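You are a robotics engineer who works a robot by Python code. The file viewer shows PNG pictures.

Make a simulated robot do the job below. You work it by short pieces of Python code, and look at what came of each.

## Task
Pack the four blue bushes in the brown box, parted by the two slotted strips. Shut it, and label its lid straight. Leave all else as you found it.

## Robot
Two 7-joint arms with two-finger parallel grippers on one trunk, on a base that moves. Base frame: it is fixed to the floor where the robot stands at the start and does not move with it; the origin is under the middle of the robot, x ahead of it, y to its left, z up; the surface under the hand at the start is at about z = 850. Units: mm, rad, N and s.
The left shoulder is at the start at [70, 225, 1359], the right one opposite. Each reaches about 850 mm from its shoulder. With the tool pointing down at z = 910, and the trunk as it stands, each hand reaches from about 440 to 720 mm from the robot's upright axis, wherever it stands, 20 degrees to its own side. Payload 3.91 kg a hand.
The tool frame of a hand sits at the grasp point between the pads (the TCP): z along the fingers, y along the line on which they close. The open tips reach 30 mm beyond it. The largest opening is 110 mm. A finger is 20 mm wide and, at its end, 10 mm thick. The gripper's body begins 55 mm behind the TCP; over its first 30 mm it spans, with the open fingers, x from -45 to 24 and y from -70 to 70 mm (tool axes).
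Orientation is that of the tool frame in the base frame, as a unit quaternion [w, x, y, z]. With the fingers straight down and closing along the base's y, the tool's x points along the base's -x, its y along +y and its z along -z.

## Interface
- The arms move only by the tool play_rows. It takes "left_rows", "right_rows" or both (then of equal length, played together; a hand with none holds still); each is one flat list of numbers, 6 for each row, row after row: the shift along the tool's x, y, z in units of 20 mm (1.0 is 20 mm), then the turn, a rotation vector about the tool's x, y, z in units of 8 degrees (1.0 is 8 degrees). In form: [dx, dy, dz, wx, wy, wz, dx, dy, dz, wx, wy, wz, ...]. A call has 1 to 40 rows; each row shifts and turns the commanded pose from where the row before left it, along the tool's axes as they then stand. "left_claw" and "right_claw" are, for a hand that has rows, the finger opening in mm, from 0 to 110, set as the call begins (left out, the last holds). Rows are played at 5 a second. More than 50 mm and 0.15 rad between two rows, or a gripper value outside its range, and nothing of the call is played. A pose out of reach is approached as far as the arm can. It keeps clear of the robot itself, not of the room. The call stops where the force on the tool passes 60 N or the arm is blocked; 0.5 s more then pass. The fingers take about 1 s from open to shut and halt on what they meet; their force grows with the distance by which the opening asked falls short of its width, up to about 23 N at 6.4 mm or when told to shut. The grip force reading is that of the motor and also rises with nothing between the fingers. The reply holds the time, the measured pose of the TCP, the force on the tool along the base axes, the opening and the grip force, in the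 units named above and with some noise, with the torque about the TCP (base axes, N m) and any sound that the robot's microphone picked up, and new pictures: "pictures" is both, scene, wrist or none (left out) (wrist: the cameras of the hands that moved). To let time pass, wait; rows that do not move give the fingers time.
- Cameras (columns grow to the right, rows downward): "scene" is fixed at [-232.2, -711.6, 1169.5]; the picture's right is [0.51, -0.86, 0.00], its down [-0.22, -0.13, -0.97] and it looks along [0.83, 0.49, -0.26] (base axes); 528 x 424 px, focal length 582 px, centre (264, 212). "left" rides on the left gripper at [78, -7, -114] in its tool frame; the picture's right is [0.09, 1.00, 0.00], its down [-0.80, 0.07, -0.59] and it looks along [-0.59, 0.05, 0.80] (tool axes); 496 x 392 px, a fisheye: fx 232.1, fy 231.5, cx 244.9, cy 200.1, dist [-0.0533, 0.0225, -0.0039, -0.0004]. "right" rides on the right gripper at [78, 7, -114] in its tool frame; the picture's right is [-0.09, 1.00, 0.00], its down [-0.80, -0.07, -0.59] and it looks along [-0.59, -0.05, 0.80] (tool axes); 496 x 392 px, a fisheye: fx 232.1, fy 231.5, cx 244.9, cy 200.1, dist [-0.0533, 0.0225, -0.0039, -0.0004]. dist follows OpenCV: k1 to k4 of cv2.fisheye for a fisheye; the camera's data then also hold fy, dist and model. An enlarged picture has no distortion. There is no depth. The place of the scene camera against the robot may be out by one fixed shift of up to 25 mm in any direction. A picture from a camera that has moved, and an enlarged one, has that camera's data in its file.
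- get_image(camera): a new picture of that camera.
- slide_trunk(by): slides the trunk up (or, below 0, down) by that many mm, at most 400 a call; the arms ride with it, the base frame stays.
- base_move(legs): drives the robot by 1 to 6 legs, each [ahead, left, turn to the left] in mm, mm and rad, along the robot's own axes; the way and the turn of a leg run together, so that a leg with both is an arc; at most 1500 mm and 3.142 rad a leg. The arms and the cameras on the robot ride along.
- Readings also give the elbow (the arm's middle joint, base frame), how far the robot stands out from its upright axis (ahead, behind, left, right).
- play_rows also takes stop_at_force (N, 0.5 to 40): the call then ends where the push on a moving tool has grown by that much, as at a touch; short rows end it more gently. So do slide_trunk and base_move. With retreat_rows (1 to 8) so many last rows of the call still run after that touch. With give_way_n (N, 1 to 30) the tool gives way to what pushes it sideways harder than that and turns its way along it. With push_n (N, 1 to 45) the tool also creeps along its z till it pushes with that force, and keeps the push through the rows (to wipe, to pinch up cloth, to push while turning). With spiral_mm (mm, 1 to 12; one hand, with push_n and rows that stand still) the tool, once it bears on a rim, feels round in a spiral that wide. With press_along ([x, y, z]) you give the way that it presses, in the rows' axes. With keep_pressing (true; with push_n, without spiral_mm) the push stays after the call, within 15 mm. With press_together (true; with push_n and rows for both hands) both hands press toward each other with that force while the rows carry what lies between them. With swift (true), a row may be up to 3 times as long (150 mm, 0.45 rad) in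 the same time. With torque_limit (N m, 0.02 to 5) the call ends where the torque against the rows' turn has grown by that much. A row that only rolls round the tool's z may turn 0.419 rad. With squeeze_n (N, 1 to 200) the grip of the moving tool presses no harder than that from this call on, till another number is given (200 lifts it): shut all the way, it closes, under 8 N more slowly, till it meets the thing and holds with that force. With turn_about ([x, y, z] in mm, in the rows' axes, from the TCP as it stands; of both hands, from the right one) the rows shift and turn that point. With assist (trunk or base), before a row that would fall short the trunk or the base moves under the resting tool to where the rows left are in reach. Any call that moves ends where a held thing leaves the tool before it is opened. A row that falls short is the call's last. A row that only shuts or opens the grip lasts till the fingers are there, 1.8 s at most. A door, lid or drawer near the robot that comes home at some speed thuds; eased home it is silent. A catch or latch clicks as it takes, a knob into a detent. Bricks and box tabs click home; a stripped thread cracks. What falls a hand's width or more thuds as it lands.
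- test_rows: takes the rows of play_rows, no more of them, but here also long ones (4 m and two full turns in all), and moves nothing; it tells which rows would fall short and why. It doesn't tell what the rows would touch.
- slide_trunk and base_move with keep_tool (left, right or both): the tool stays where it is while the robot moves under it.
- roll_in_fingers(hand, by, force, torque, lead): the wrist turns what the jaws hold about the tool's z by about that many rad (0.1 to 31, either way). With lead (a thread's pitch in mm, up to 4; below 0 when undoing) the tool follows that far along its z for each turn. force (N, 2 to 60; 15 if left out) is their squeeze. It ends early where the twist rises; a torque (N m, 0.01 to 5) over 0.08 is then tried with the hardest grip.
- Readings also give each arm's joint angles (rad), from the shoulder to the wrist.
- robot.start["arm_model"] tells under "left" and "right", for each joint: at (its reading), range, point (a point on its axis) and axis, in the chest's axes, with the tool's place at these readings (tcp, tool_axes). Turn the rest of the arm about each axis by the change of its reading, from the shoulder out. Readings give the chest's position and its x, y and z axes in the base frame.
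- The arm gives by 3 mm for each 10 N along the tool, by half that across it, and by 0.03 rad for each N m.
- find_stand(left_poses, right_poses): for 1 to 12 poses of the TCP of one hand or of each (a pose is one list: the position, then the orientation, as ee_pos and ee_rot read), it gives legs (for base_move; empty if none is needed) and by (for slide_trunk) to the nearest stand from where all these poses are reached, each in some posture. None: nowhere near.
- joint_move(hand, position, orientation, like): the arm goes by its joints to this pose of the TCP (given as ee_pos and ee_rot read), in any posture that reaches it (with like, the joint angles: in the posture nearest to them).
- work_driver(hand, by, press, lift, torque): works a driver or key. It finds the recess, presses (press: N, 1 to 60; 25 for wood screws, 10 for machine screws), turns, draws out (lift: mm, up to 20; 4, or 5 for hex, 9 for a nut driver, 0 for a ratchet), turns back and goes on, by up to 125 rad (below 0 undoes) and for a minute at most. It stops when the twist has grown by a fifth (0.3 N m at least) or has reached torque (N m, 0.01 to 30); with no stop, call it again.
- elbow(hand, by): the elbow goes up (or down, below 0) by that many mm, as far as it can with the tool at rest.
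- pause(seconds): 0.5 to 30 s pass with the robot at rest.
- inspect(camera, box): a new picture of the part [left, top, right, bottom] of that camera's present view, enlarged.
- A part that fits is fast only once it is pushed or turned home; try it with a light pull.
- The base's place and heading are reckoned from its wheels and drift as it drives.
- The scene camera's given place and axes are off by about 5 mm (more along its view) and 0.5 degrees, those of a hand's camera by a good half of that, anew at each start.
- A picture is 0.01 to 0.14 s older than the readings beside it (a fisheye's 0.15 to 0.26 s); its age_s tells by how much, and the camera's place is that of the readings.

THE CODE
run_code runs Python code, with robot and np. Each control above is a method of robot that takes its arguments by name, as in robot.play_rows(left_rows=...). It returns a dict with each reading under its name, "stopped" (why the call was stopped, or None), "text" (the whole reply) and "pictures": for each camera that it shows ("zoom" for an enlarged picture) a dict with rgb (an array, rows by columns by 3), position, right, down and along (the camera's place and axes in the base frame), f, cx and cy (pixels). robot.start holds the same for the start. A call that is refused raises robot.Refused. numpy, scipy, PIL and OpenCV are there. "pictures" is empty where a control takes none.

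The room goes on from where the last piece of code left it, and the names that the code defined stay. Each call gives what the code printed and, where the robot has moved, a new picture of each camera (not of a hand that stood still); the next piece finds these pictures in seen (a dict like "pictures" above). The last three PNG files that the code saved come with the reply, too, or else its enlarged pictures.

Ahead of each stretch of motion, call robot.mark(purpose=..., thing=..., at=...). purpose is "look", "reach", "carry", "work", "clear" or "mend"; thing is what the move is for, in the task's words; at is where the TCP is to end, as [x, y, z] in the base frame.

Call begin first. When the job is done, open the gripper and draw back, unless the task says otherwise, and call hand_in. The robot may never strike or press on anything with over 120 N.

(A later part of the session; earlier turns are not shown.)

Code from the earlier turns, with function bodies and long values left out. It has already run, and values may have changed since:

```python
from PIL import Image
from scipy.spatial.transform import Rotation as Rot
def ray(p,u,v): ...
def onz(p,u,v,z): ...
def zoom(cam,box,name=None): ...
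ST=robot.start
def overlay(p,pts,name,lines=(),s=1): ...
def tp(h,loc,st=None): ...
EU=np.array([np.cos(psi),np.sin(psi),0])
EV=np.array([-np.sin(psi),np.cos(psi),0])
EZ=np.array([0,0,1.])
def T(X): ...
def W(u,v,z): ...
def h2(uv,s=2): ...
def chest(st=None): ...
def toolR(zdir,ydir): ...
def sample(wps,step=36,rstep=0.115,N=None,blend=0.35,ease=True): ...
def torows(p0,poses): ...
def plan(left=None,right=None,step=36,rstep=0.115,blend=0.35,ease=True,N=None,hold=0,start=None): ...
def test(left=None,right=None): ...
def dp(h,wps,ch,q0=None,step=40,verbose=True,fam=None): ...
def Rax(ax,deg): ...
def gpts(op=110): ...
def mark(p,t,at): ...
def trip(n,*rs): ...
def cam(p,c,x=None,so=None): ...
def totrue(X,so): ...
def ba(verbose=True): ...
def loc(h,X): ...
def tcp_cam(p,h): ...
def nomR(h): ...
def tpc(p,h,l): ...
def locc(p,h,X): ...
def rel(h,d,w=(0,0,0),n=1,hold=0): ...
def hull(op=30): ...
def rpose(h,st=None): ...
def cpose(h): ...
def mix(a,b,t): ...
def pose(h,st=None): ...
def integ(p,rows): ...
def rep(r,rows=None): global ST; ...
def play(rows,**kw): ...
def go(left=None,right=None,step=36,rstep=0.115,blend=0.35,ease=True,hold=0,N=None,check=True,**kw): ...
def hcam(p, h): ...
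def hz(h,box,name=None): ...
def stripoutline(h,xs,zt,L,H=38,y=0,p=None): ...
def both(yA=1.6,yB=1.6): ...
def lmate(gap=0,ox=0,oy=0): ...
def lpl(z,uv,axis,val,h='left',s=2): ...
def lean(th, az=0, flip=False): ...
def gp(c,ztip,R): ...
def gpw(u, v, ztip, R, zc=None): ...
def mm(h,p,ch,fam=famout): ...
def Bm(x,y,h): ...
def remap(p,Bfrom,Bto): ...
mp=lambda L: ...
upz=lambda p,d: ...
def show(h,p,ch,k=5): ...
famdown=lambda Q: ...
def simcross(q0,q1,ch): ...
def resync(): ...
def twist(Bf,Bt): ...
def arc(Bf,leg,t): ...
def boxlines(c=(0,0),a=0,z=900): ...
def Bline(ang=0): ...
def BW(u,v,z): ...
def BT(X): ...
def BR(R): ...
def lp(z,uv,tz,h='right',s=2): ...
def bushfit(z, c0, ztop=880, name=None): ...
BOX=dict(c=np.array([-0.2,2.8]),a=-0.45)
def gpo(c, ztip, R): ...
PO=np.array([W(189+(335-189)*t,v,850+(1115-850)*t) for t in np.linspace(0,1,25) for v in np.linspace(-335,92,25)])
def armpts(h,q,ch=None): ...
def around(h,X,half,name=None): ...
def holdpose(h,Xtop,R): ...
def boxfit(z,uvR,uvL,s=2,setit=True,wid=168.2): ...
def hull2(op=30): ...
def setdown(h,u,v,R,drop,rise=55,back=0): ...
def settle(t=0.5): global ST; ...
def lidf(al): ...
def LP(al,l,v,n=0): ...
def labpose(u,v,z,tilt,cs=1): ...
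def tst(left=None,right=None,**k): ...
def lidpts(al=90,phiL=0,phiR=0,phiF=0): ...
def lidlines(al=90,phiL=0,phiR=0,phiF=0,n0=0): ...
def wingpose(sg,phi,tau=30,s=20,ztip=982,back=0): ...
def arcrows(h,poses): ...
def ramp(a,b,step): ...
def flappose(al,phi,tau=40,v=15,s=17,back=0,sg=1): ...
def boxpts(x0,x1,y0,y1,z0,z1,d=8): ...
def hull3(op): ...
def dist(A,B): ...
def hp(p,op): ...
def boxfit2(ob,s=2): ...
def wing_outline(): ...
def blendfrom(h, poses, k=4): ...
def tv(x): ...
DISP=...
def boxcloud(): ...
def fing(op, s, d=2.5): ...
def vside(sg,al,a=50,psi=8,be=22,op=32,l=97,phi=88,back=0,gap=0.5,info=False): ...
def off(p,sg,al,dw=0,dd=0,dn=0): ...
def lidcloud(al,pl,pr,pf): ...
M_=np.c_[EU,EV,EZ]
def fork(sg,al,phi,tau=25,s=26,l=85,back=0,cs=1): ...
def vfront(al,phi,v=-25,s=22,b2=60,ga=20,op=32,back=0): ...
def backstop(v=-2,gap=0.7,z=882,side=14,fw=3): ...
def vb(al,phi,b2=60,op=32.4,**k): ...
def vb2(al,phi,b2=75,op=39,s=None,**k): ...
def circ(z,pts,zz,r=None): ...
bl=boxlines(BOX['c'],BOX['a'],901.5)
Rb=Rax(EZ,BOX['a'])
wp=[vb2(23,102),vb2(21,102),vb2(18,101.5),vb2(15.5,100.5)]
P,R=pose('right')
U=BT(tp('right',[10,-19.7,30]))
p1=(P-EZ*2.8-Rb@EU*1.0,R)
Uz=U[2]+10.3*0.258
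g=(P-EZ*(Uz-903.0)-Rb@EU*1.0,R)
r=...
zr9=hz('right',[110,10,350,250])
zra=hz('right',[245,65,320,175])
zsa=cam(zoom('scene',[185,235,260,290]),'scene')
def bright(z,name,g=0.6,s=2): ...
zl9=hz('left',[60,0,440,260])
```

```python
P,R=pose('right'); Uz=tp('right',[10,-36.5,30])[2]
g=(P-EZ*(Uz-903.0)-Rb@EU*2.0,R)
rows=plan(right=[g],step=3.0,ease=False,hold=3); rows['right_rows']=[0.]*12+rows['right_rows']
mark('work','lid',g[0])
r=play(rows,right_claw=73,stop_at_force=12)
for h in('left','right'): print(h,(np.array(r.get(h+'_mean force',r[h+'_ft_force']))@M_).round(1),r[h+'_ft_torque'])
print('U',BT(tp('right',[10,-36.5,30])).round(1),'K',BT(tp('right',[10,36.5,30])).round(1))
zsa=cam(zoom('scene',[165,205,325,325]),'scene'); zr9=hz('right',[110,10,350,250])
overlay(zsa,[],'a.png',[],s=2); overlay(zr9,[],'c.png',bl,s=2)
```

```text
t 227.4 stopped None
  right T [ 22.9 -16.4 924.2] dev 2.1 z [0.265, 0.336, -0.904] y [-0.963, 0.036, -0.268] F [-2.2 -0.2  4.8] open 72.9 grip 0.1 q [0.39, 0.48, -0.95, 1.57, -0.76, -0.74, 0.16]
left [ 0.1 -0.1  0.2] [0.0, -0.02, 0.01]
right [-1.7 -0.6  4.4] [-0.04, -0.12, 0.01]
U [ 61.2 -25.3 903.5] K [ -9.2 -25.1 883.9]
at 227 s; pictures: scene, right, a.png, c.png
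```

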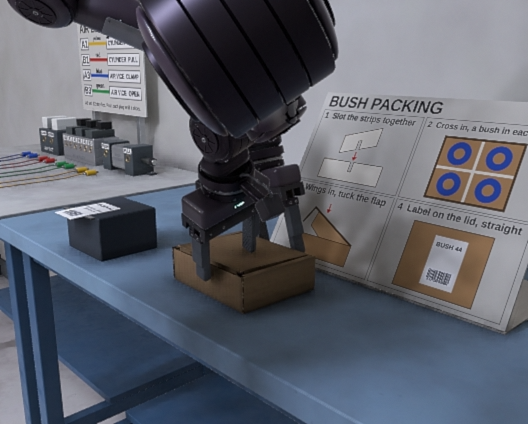

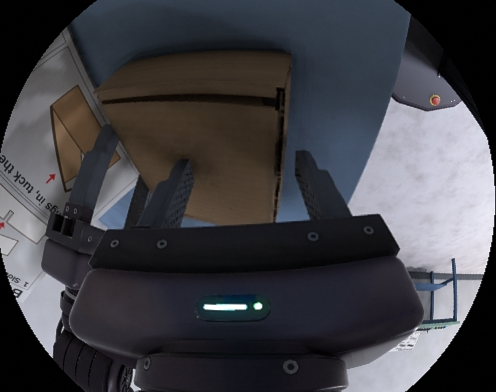

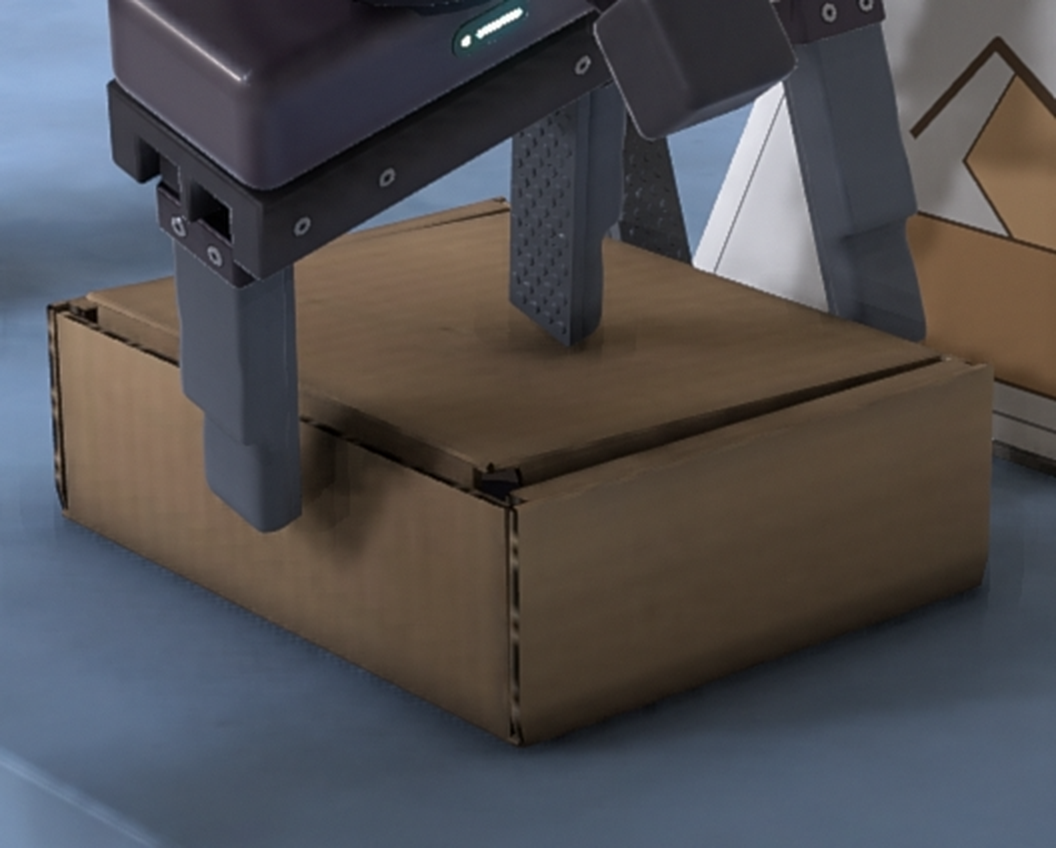

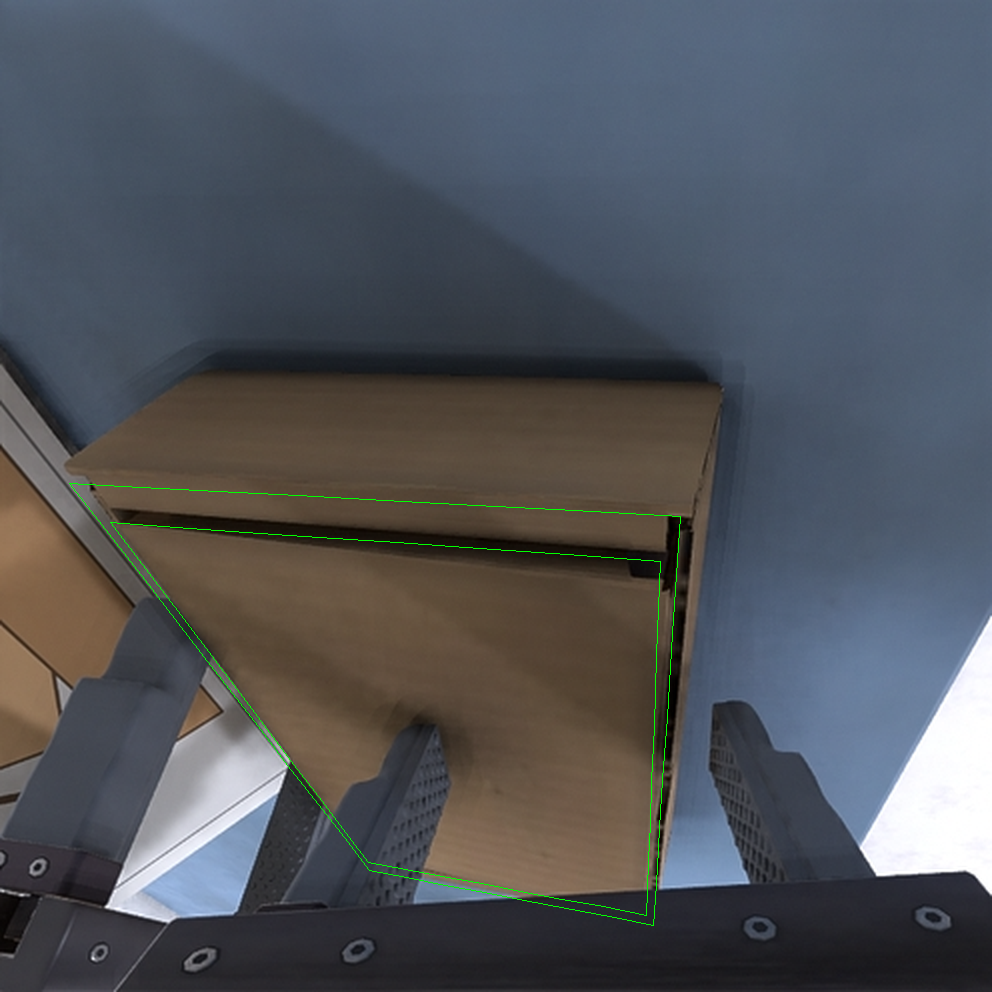

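```python
P,R=pose('right'); g=(P-EZ*3.2,R)
r=go(right=[g],step=1.1,ease=False,hold=3,stop_at_force=8)
for h in('left','right'): print(h,(np.array(r.get(h+'_mean force',r[h+'_ft_force']))@M_).round(1),r[h+'_ft_torque'])
print('U',BT(tp('right',[10,-36.5,30])).round(1))
zsa=cam(zoom('scene',[165,205,325,325]),'scene'); zr9=hz('right',[110,10,350,250]); zsb=cam(zoom('scene',[225,240,325,300]),'scene')
overlay(zsa,[],'a.png',[],s=2); overlay(zr9,[],'c.png',bl,s=2); bright(zsb,'b.png')
```

```text
t 228.8 stopped None
  right T [ 22.6 -16.3 921.3] dev 1.4 z [0.264, 0.336, -0.904] y [-0.963, 0.035, -0.268] F [-0.6 -0.8  5.7] open 73.0 grip 0.2 q [0.39, 0.48, -0.95, 1.57, -0.74, -0.74, 0.15]
left [-0.4 -0.2 -0.4] [0.0, 0.02, 0.01]
right [-1.2 -0.4  4.6] [-0.04, -0.15, -0.01]
U [ 60.9 -25.2 900.6]
at 229 s; pictures: scene, right, a.png, c.png, b.png
```

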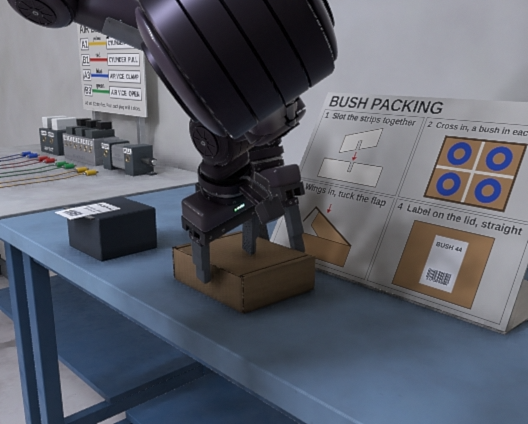

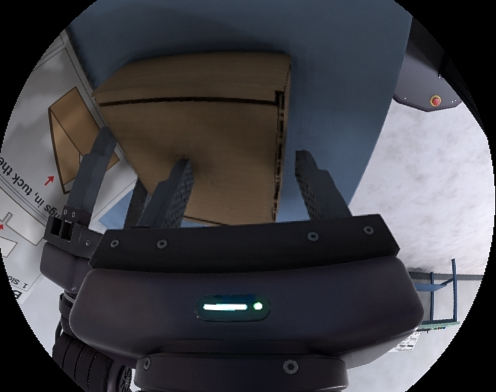

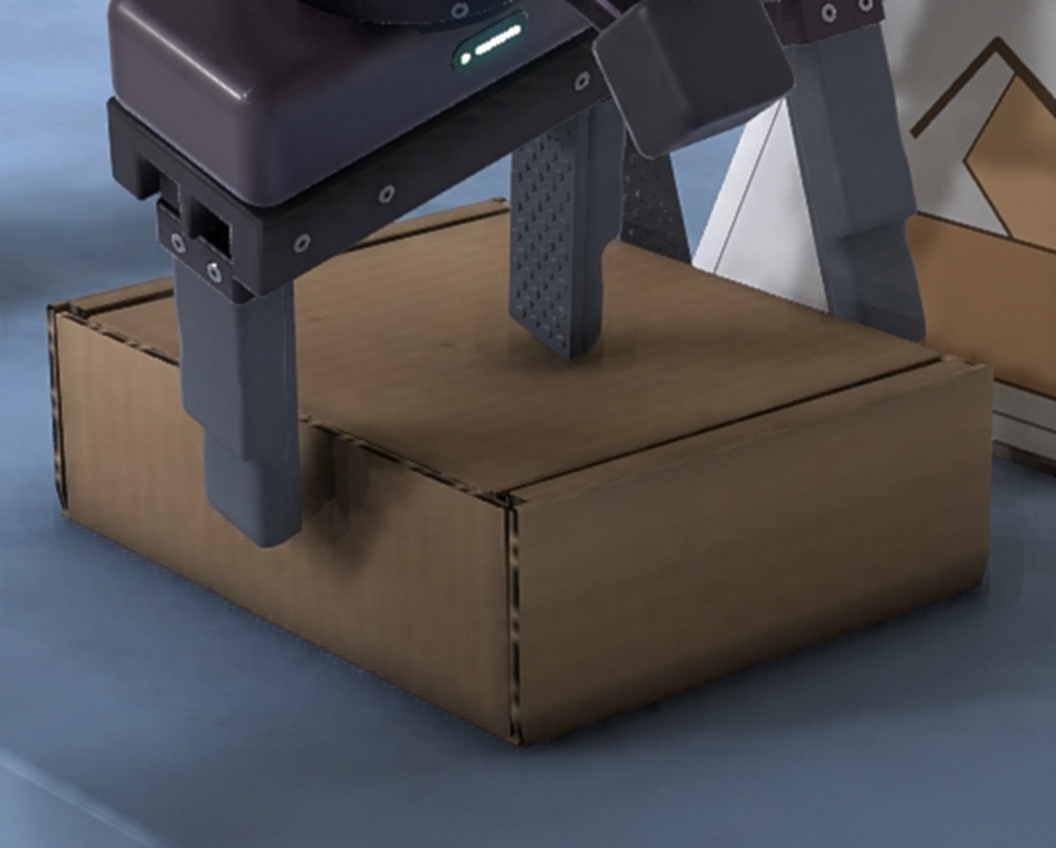

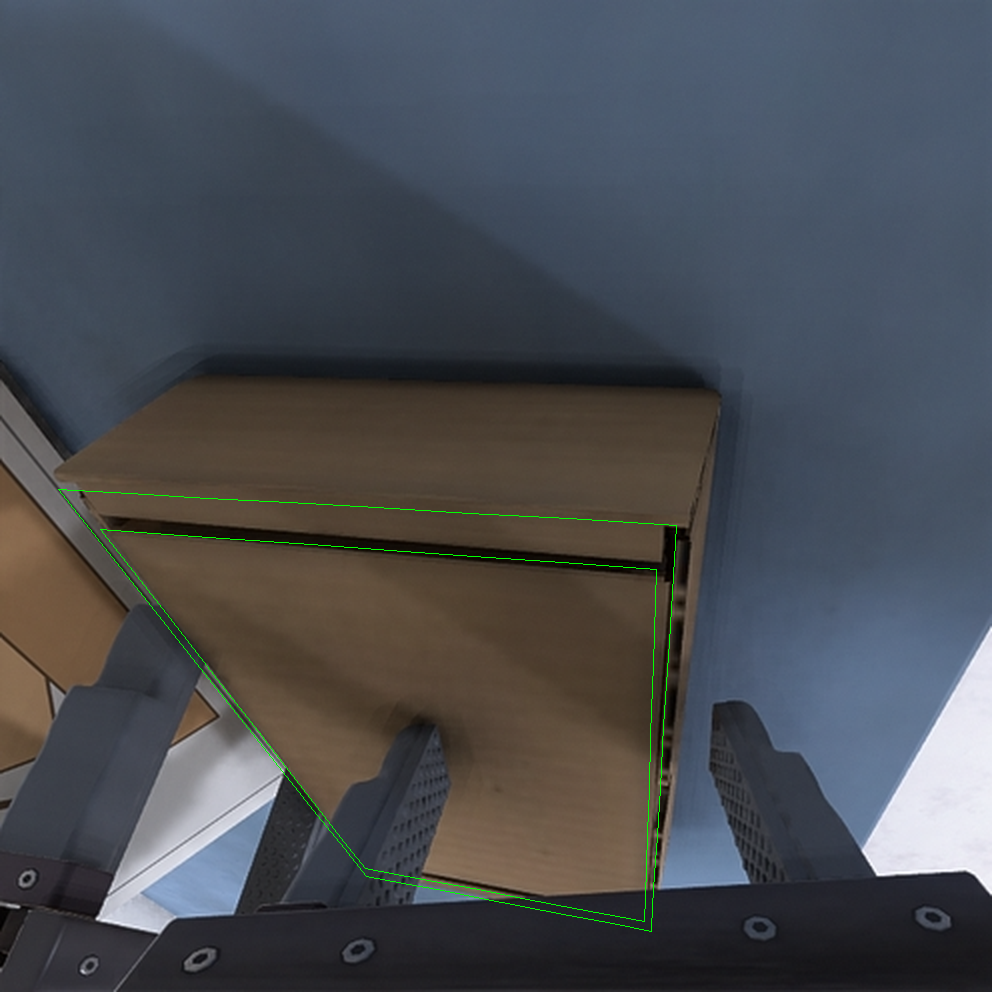

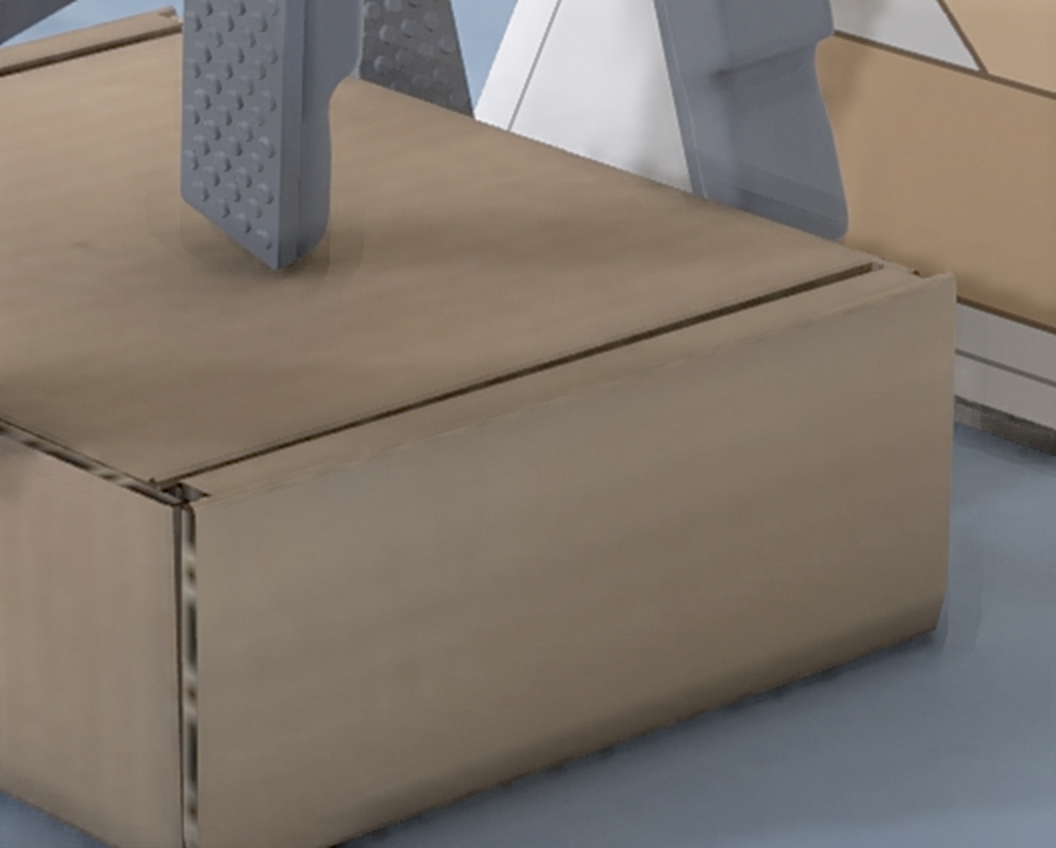

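```python
zsd=cam(zoom('scene',[45,180,165,275]),'scene')
LAB=[W(-71,266.5,925),W(-71,326.5,925),W(19,327,925),W(19,266.5,925),W(-71,266.5,925)]
overlay(zsd,[],'a.png',[],s=2); overlay(zsd,[],'b.png',[LAB],s=2)
BOX['c']=BOX['c']+np.array([-1.7,0]); bl=boxlines(BOX['c'],BOX['a'],901.5)
def place(u=40,v=0,z=916,tilt=12,cs=1,yaw=0):
    zz=np.cos(np.radians(tilt))*EU-np.sin(np.radians(tilt))*EZ; x=cs*EV; R=Rax(EZ,yaw)@BR(np.column_stack([x,np.cross(zz,x),zz]))
    return (BW(u,v,z)-30*R[:,2],R)
ch=chest()
for cs in(1,-1):
    P,R=pose('left'); pre=labpose(-95,297,925,0,cs); g=labpose(-52,297,925,0,cs)
    wp=[(P+EZ*45+EU*4+EV*12,R),(W(45,175,1025),mix((P,R),g,0.45)[1]),(W(-115,280,975),mix((P,R),g,0.92)[1]),pre,g]
    nx=[labpose(-80,297,945,0,cs),place(20,120,965,8,cs),place(cs=cs)]
    print(cs,'rot %.0f'%np.degrees(Rot.from_matrix(R.T@g[1]).magnitude()))
    test(wp+nx); dp('left',[pose('left')]+wp+nx,ch,q0=ST['left_joint angles'])
```

```text
1 rot 125
left hand would fall short: row 3, 4, 5, 6, 7 (row 3: joint 3, 6 at its end (1 is at the shoulder); short by 51.0 mm and 0.244 rad; another posture of the arm reaches the last pose; with assist the robot looks for a place from which the rows are in reach)
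    left margin 0.39 [0.9, -0.03, -0.94, 0.49, -1.0, -0.55, 1.54] [-0.03, 0.04, -1.09, 1.13, 1.04, 0.05, -1.15] elbow zmin 1133.0
-1 rot 113
every row is in reach
    left margin 0.43 [1.1, -0.03, -1.67, 0.54, -0.95, 0.02, 2.05] [-0.03, 0.04, -1.09, 1.13, 1.04, 0.05, 1.99] elbow zmin 1133.0
at 229 s; pictures: scene, a.png, b.png
```

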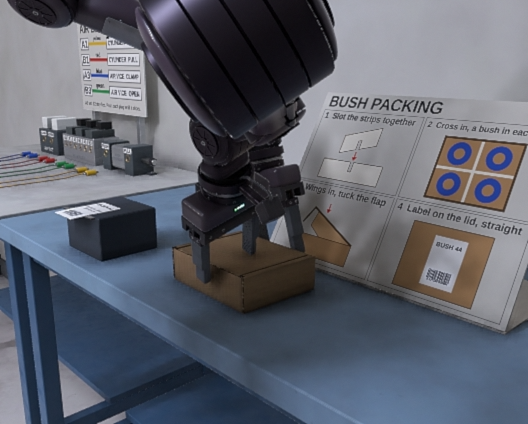

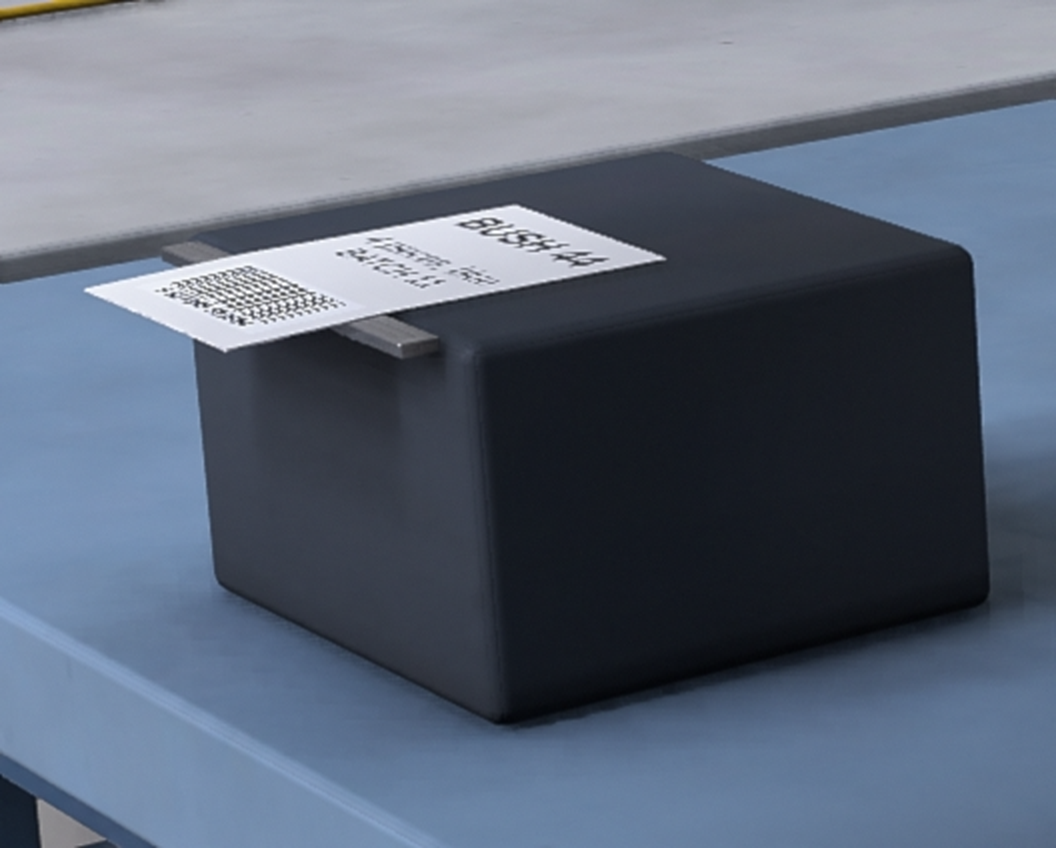

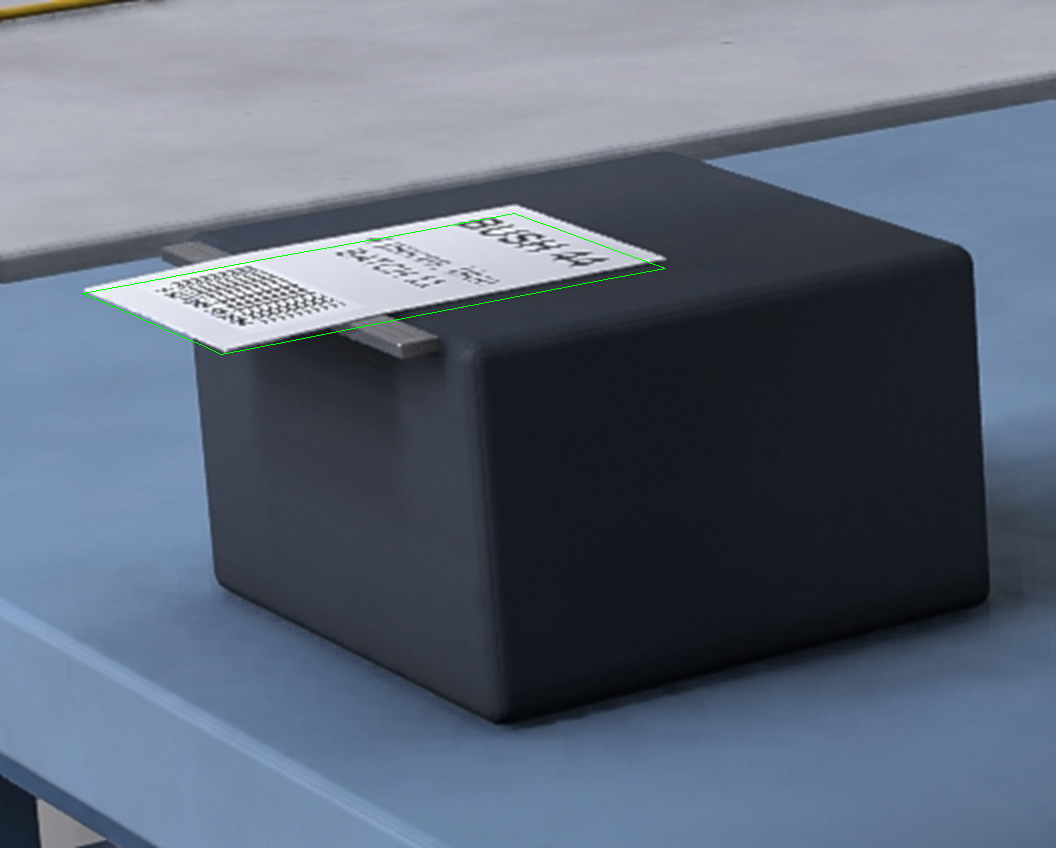

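```python
def press(u,v,z,fw=0):
    R=BR(Rax(EV,-fw)@toolR(-EZ,-EU)); return (BW(u,v,z)-30*R[:,2],R)
print([tv(x) for x in press(0,0,0)[1].T],[tv(x) for x in pose('right')[1].T])
cs=-1; P,R=pose('left'); pre=labpose(-92,297,925,0,cs); g=labpose(-52,297,925,0,cs)
WL=[(P+EZ*45+EU*7+EV*14,R),(W(55,175,1020),mix((P,R),g,0.42)[1]),(W(-128,280,985),mix((P,R),g,0.9)[1]),pre]
P,R=pose('right'); hv=press(98,0,968)
WR=[(P+EZ*42,R),hv]
SL=sample([pose('left')]+WL,34,0.115); n=len(SL)
SR=sample([pose('right')]+WR,34,0.115,N=n-6); SR=SR+[SR[-1]]*6
BC=np.array([BW(*p) for p in boxpts(0,131,-84.5,84.5,850,902,4)])
TAB=np.array([W(u,v,850) for u in np.arange(-76,200,10) for v in np.arange(100,420,10)])
print(n,'L-R',[int(dist(hp(a,24),hp(b,20))) for a,b in zip(SL,SR)])
for nm,X in(('box',BC),('disp',DISP),('table',TAB),('poster',PO)): print(nm,[int(dist(hp(a,24),X)) for a in SL])
print('R-box',[int(dist(hp(b,73),BC)) for b in SR])
rows={'left_rows':torows(pose('left'),SL)+[0.]*18,'right_rows':torows(pose('right'),SR)+[0.]*18}
print(robot.test_rows(**rows)['text'])
```

```text
[[-0.03, -1.0, 0.0], [-1.0, 0.03, 0.0], [0.0, 0.0, -1.0]] [[0.06, -0.94, -0.33], [-0.96, 0.04, -0.27], [0.26, 0.34, -0.9]]
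21 L-R [29, 41, 37, 34, 47, 50, 65, 82, 97, 115, 126, 141, 160, 180, 199, 220, 242, 264, 283, 296, 302]
box [1, 8, 22, 32, 40, 51, 65, 81, 94, 106, 116, 124, 132, 144, 157, 173, 189, 204, 212, 214, 216]
disp [155, 156, 136, 118, 103, 92, 83, 77, 70, 64, 57, 53, 46, 45, 39, 38, 35, 34, 26, 22, 24]
table [81, 87, 87, 89, 93, 100, 109, 116, 120, 123, 124, 123, 116, 111, 111, 112, 108, 103, 86, 65, 54]
poster [44, 52, 68, 84, 99, 115, 132, 150, 169, 189, 211, 232, 254, 273, 292, 311, 330, 345, 350, 347, 346]
R-box [3, 7, 9, 17, 23, 28, 33, 37, 42, 46, 51, 56, 60, 64, 66, 66, 66, 66, 66, 66, 66]
every row is in reach
at 229 s; pictures: scene
```

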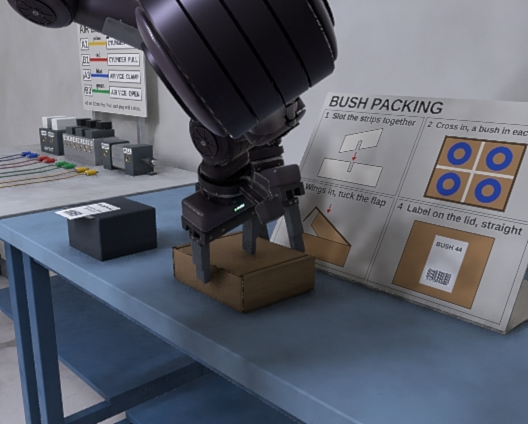

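```python
mark('reach','label',pre[0])
r=play(rows,left_claw=24)
zsa=cam(zoom('scene',[165,205,325,325]),'scene'); zl9=hz('left',[140,40,360,260]); zsd=cam(zoom('scene',[20,170,140,265]),'scene')
overlay(zsa,[],'a.png',[],s=2); overlay(zl9,[],'b.png',[LAB],s=2); overlay(zsd,[tp('left',[x,y,30]) for x in(-10,10) for y in(-12,12)],'c.png',[LAB],s=2)
```

```text
t 234.4 stopped None
  left T [-122.3  296.6  925.1] dev 1.6 z [1.0, -0.0, -0.0] y [-0.0, -0.001, -1.0] F [-0.4  0.2  0.2] open 23.7 grip 0.1 q [-0.49, 0.56, -0.81, 1.32, 1.21, 0.51, 2.46]
  right T [102.5   6.7 997.1] dev 3.2 z [-0.002, -0.0, -1.0] y [-0.999, 0.034, 0.002] F [-0.1 -0.2  0.3] open 73.0 grip 0.0 q [1.0, 0.03, -1.11, 0.86, -1.47, -0.7, 0.68]
at 234 s; pictures: scene, right, left, a.png, b.png, c.png
```

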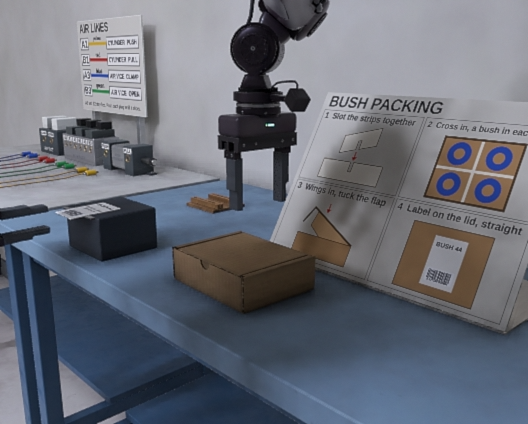

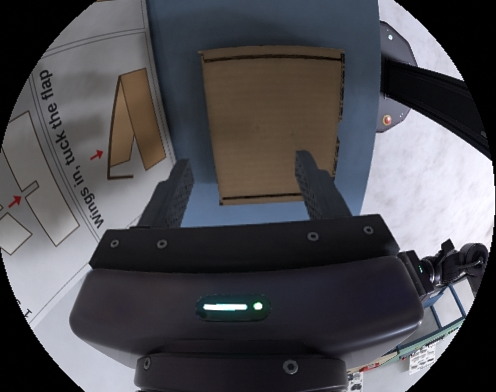

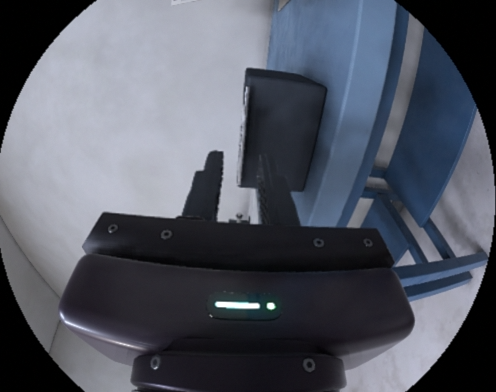

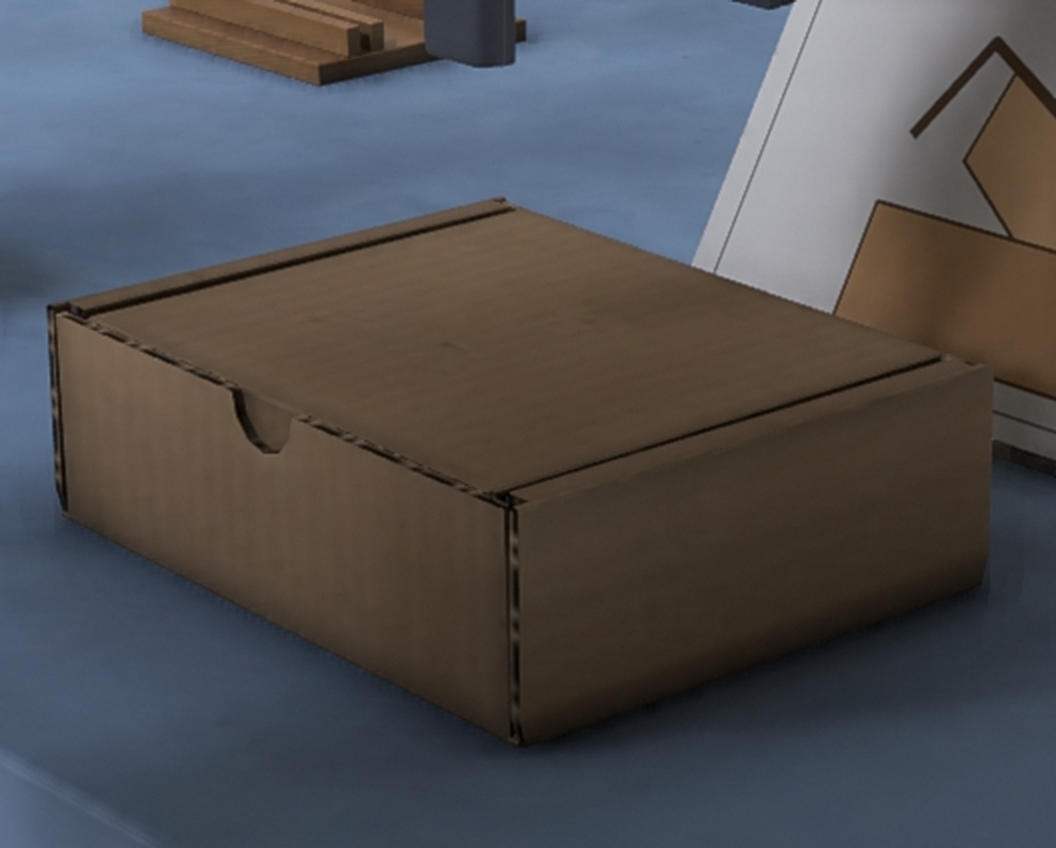

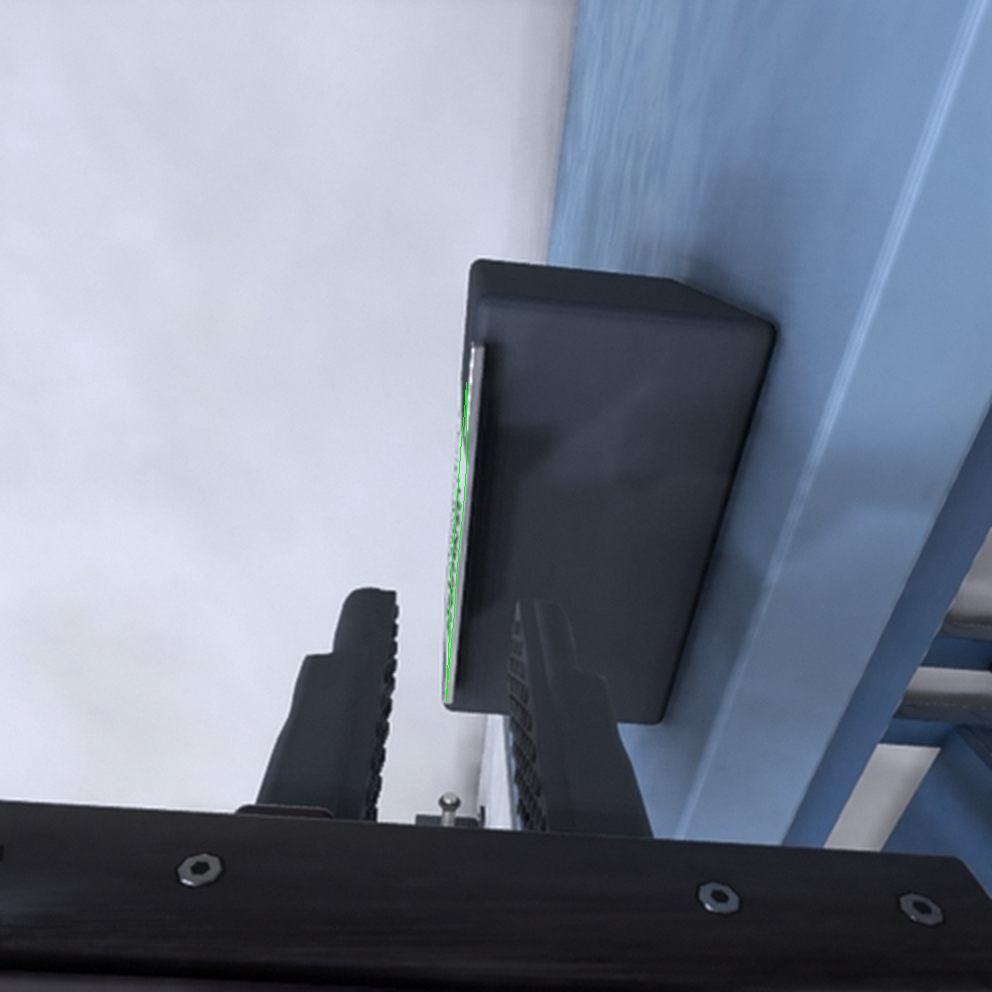

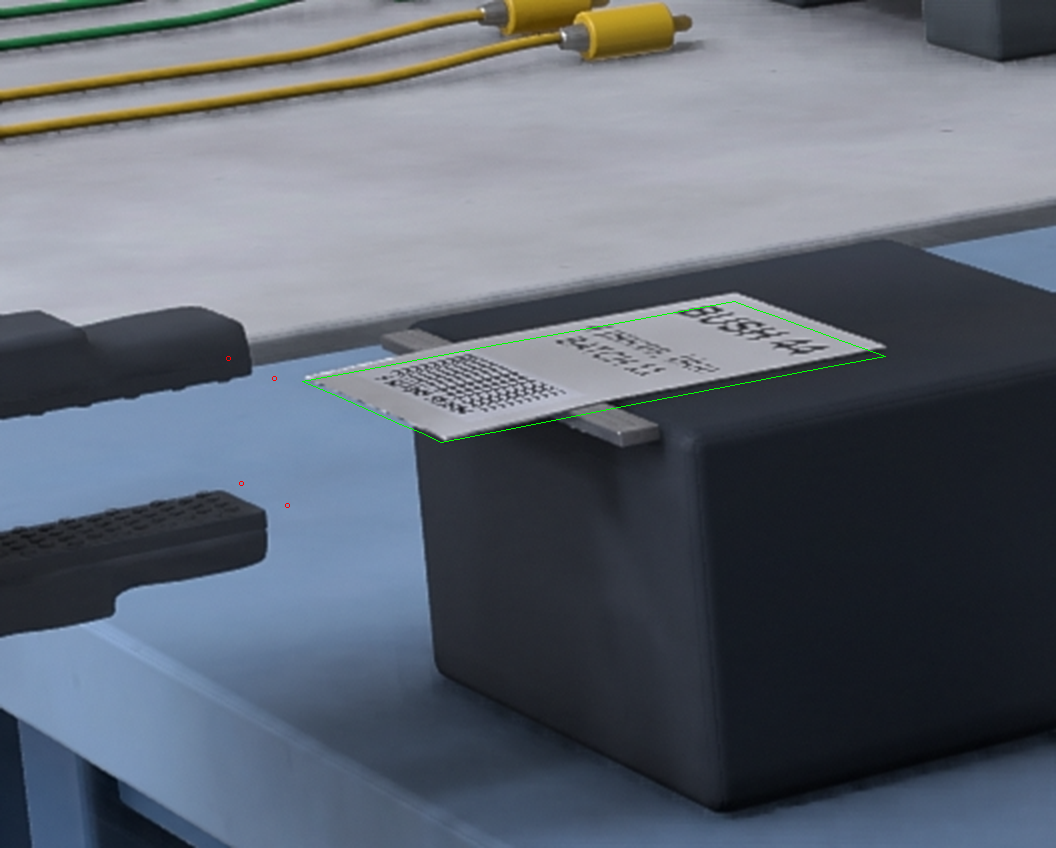

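```python
print('scene',[T(onz(zsd,*h2(p),850)) for p in((722,812),(436,673))])
print('left ',[T(onz(zl9,*h2(p),850)) for p in((778,327),(663,723),(672,279))])
for n,a,b in(('FRb',(722,812),(778,327)),('FLb',(436,673),(663,723)),('barR',(621,431),(474,346))):
    z=dict(zsd); z['position']=zsd['position']+4.0*zsd['right']; trip(n,ray(z,*h2(a)),ray(zl9,*h2(b)))
zla=hz('left',[195,80,295,200]); overlay(zla,[],'a.png',[],s=2); overlay(zla,[W(-71,266.5,925),W(-71,326.5,925),W(19,327,925),W(19,266.5,925)],'b.png',[],s=2)
zr9=hz('right',[170,25,380,235]); overlay(zr9,[],'c.png',bl,s=2)
```

```text
scene [array([-32.7, 245.2, 850. ]), array([-34.7, 362.6, 850. ])]
left  [array([-25.4, 238.9, 850. ]), array([-27.2, 357.1, 850. ]), array([ 94.7, 238.2, 850. ])]
FRb [-31.8 238.3 852. ] [0.4, 0.4]
FLb [-35.3 351.8 852.9] [0.2, 0.2]
barR [-41.1 247.5 925. ] [0.1, 0.1]
at 234 s; pictures: a.png, b.png, c.png
```

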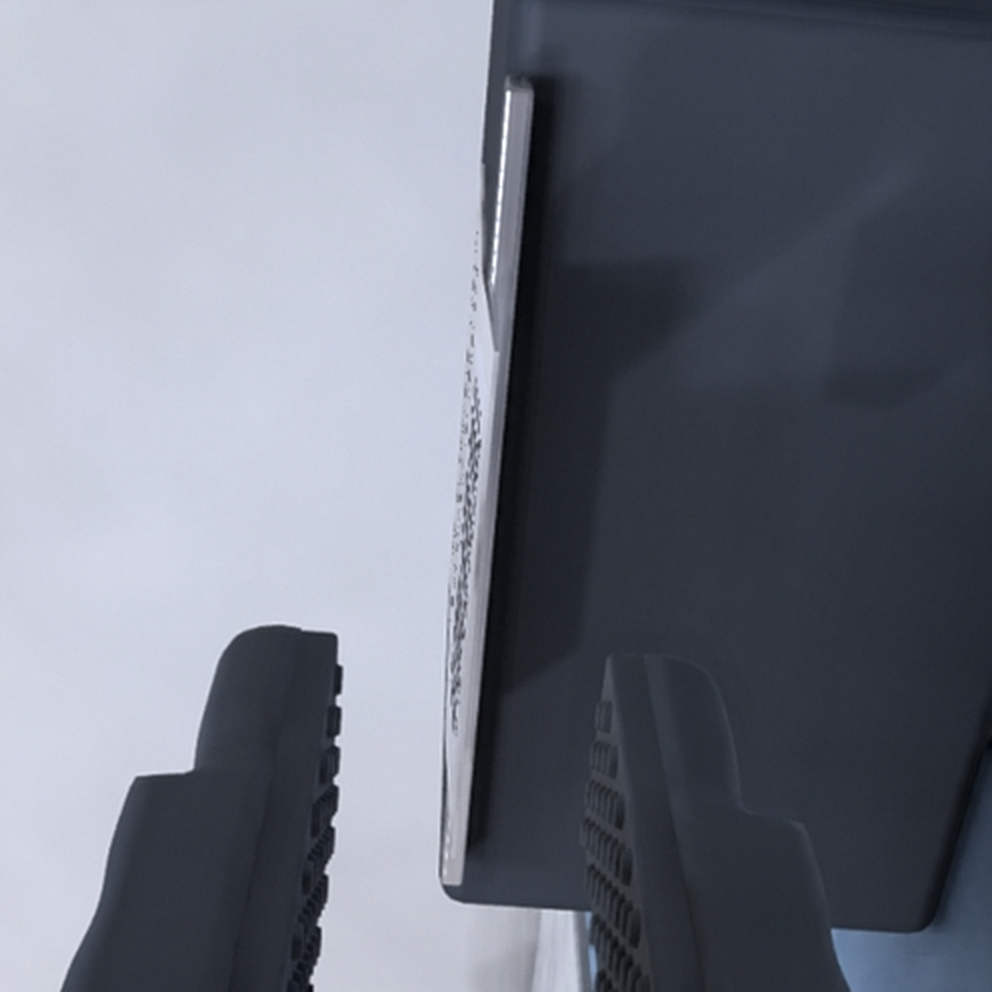

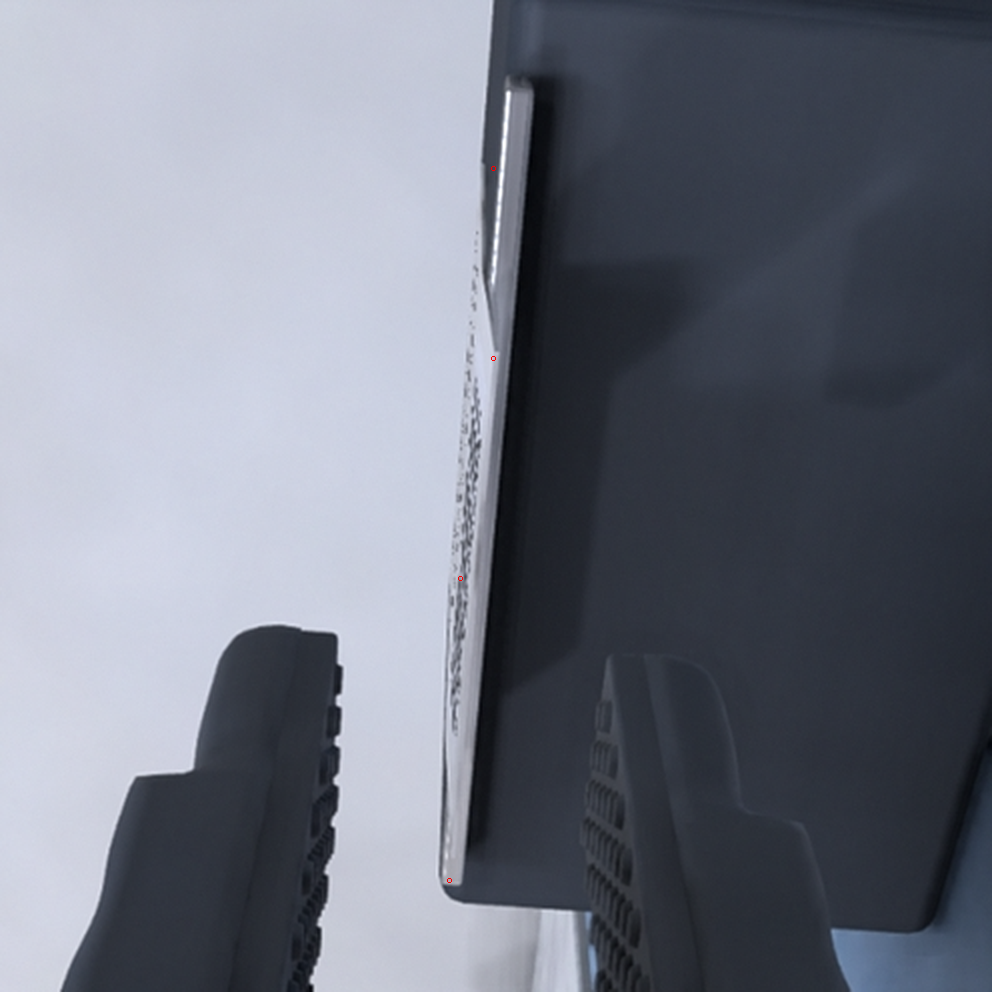

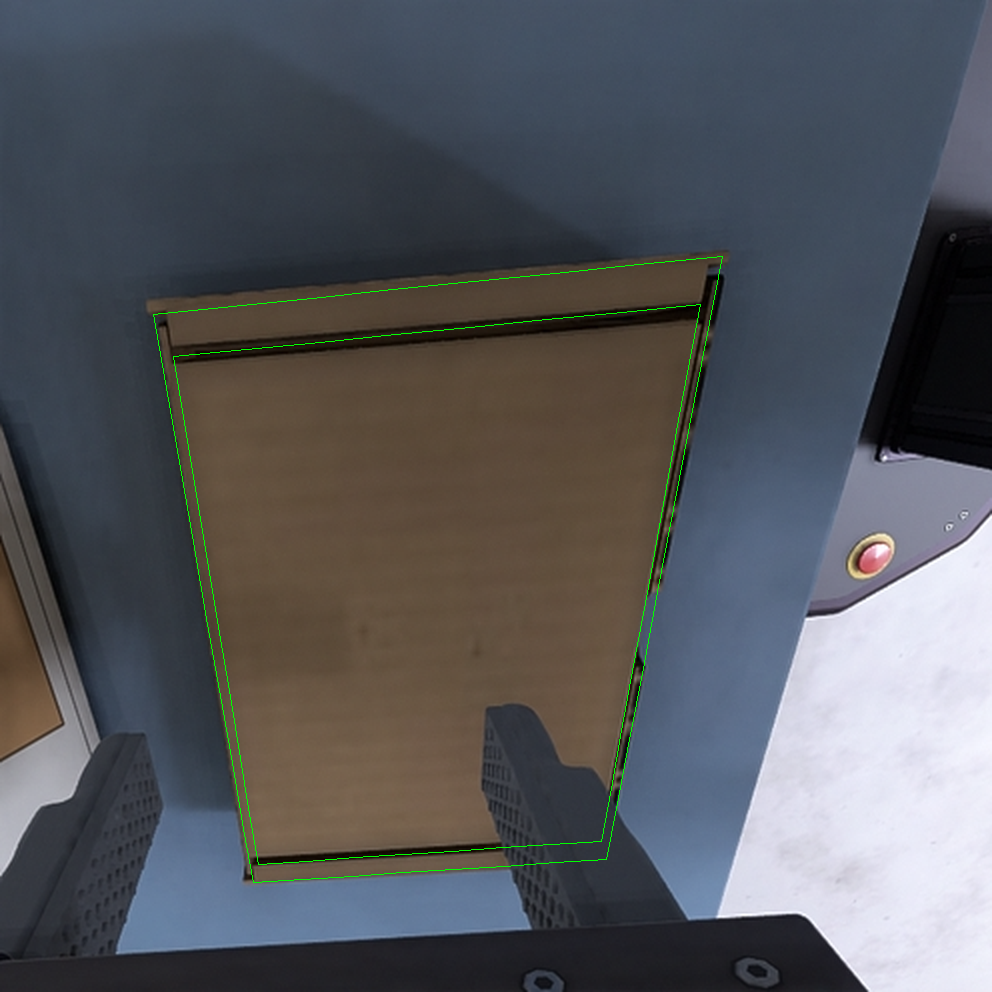

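```python
g=labpose(-50,297.5,925.2,0,-1)
rows=plan(left=[g],step=12); n=len(rows['left_rows'])//6; rows['right_rows']=[0.]*6*n
mark('reach','label',g[0])
r=play(rows,right_claw=0)
r=play({'left_rows':[0.]*6},left_claw=0,squeeze_n=15)
zl9=hz('left',[170,70,330,230]); zsd=cam(zoom('scene',[20,170,140,265]),'scene')
overlay(zl9,[],'b.png',[],s=2); overlay(zsd,[],'c.png',[LAB],s=2)
```

```text
t 236.5 stopped None
  left T [-79.9 297.4 925.2] dev 0.6 z [1.0, -0.0, -0.001] y [-0.001, -0.001, -1.0] F [-0.8  1.  -0.3] open 23.7 grip 0.0 q [-0.41, 0.56, -0.79, 1.31, 1.13, 0.47, 2.43]
  right T [102.4   6.9 996.7] dev 1.4 z [-0.004, -0.002, -1.0] y [-0.999, 0.034, 0.004] F [0.5 1.2 0.3] open 40.7 grip 0.0 q [1.0, 0.03, -1.11, 0.85, -1.47, -0.7, 0.68]
t 243.0 stopped None
  left T [-79.9 297.9 925.2] dev 1.6 z [1.0, 0.0, 0.001] y [0.001, -0.0, -1.0] F [0.  2.4 2.3] open 0.7 grip 3.7 q [-0.41, 0.56, -0.79, 1.31, 1.13, 0.48, 2.43]
at 243 s; pictures: scene, right, left, b.png, c.png
```

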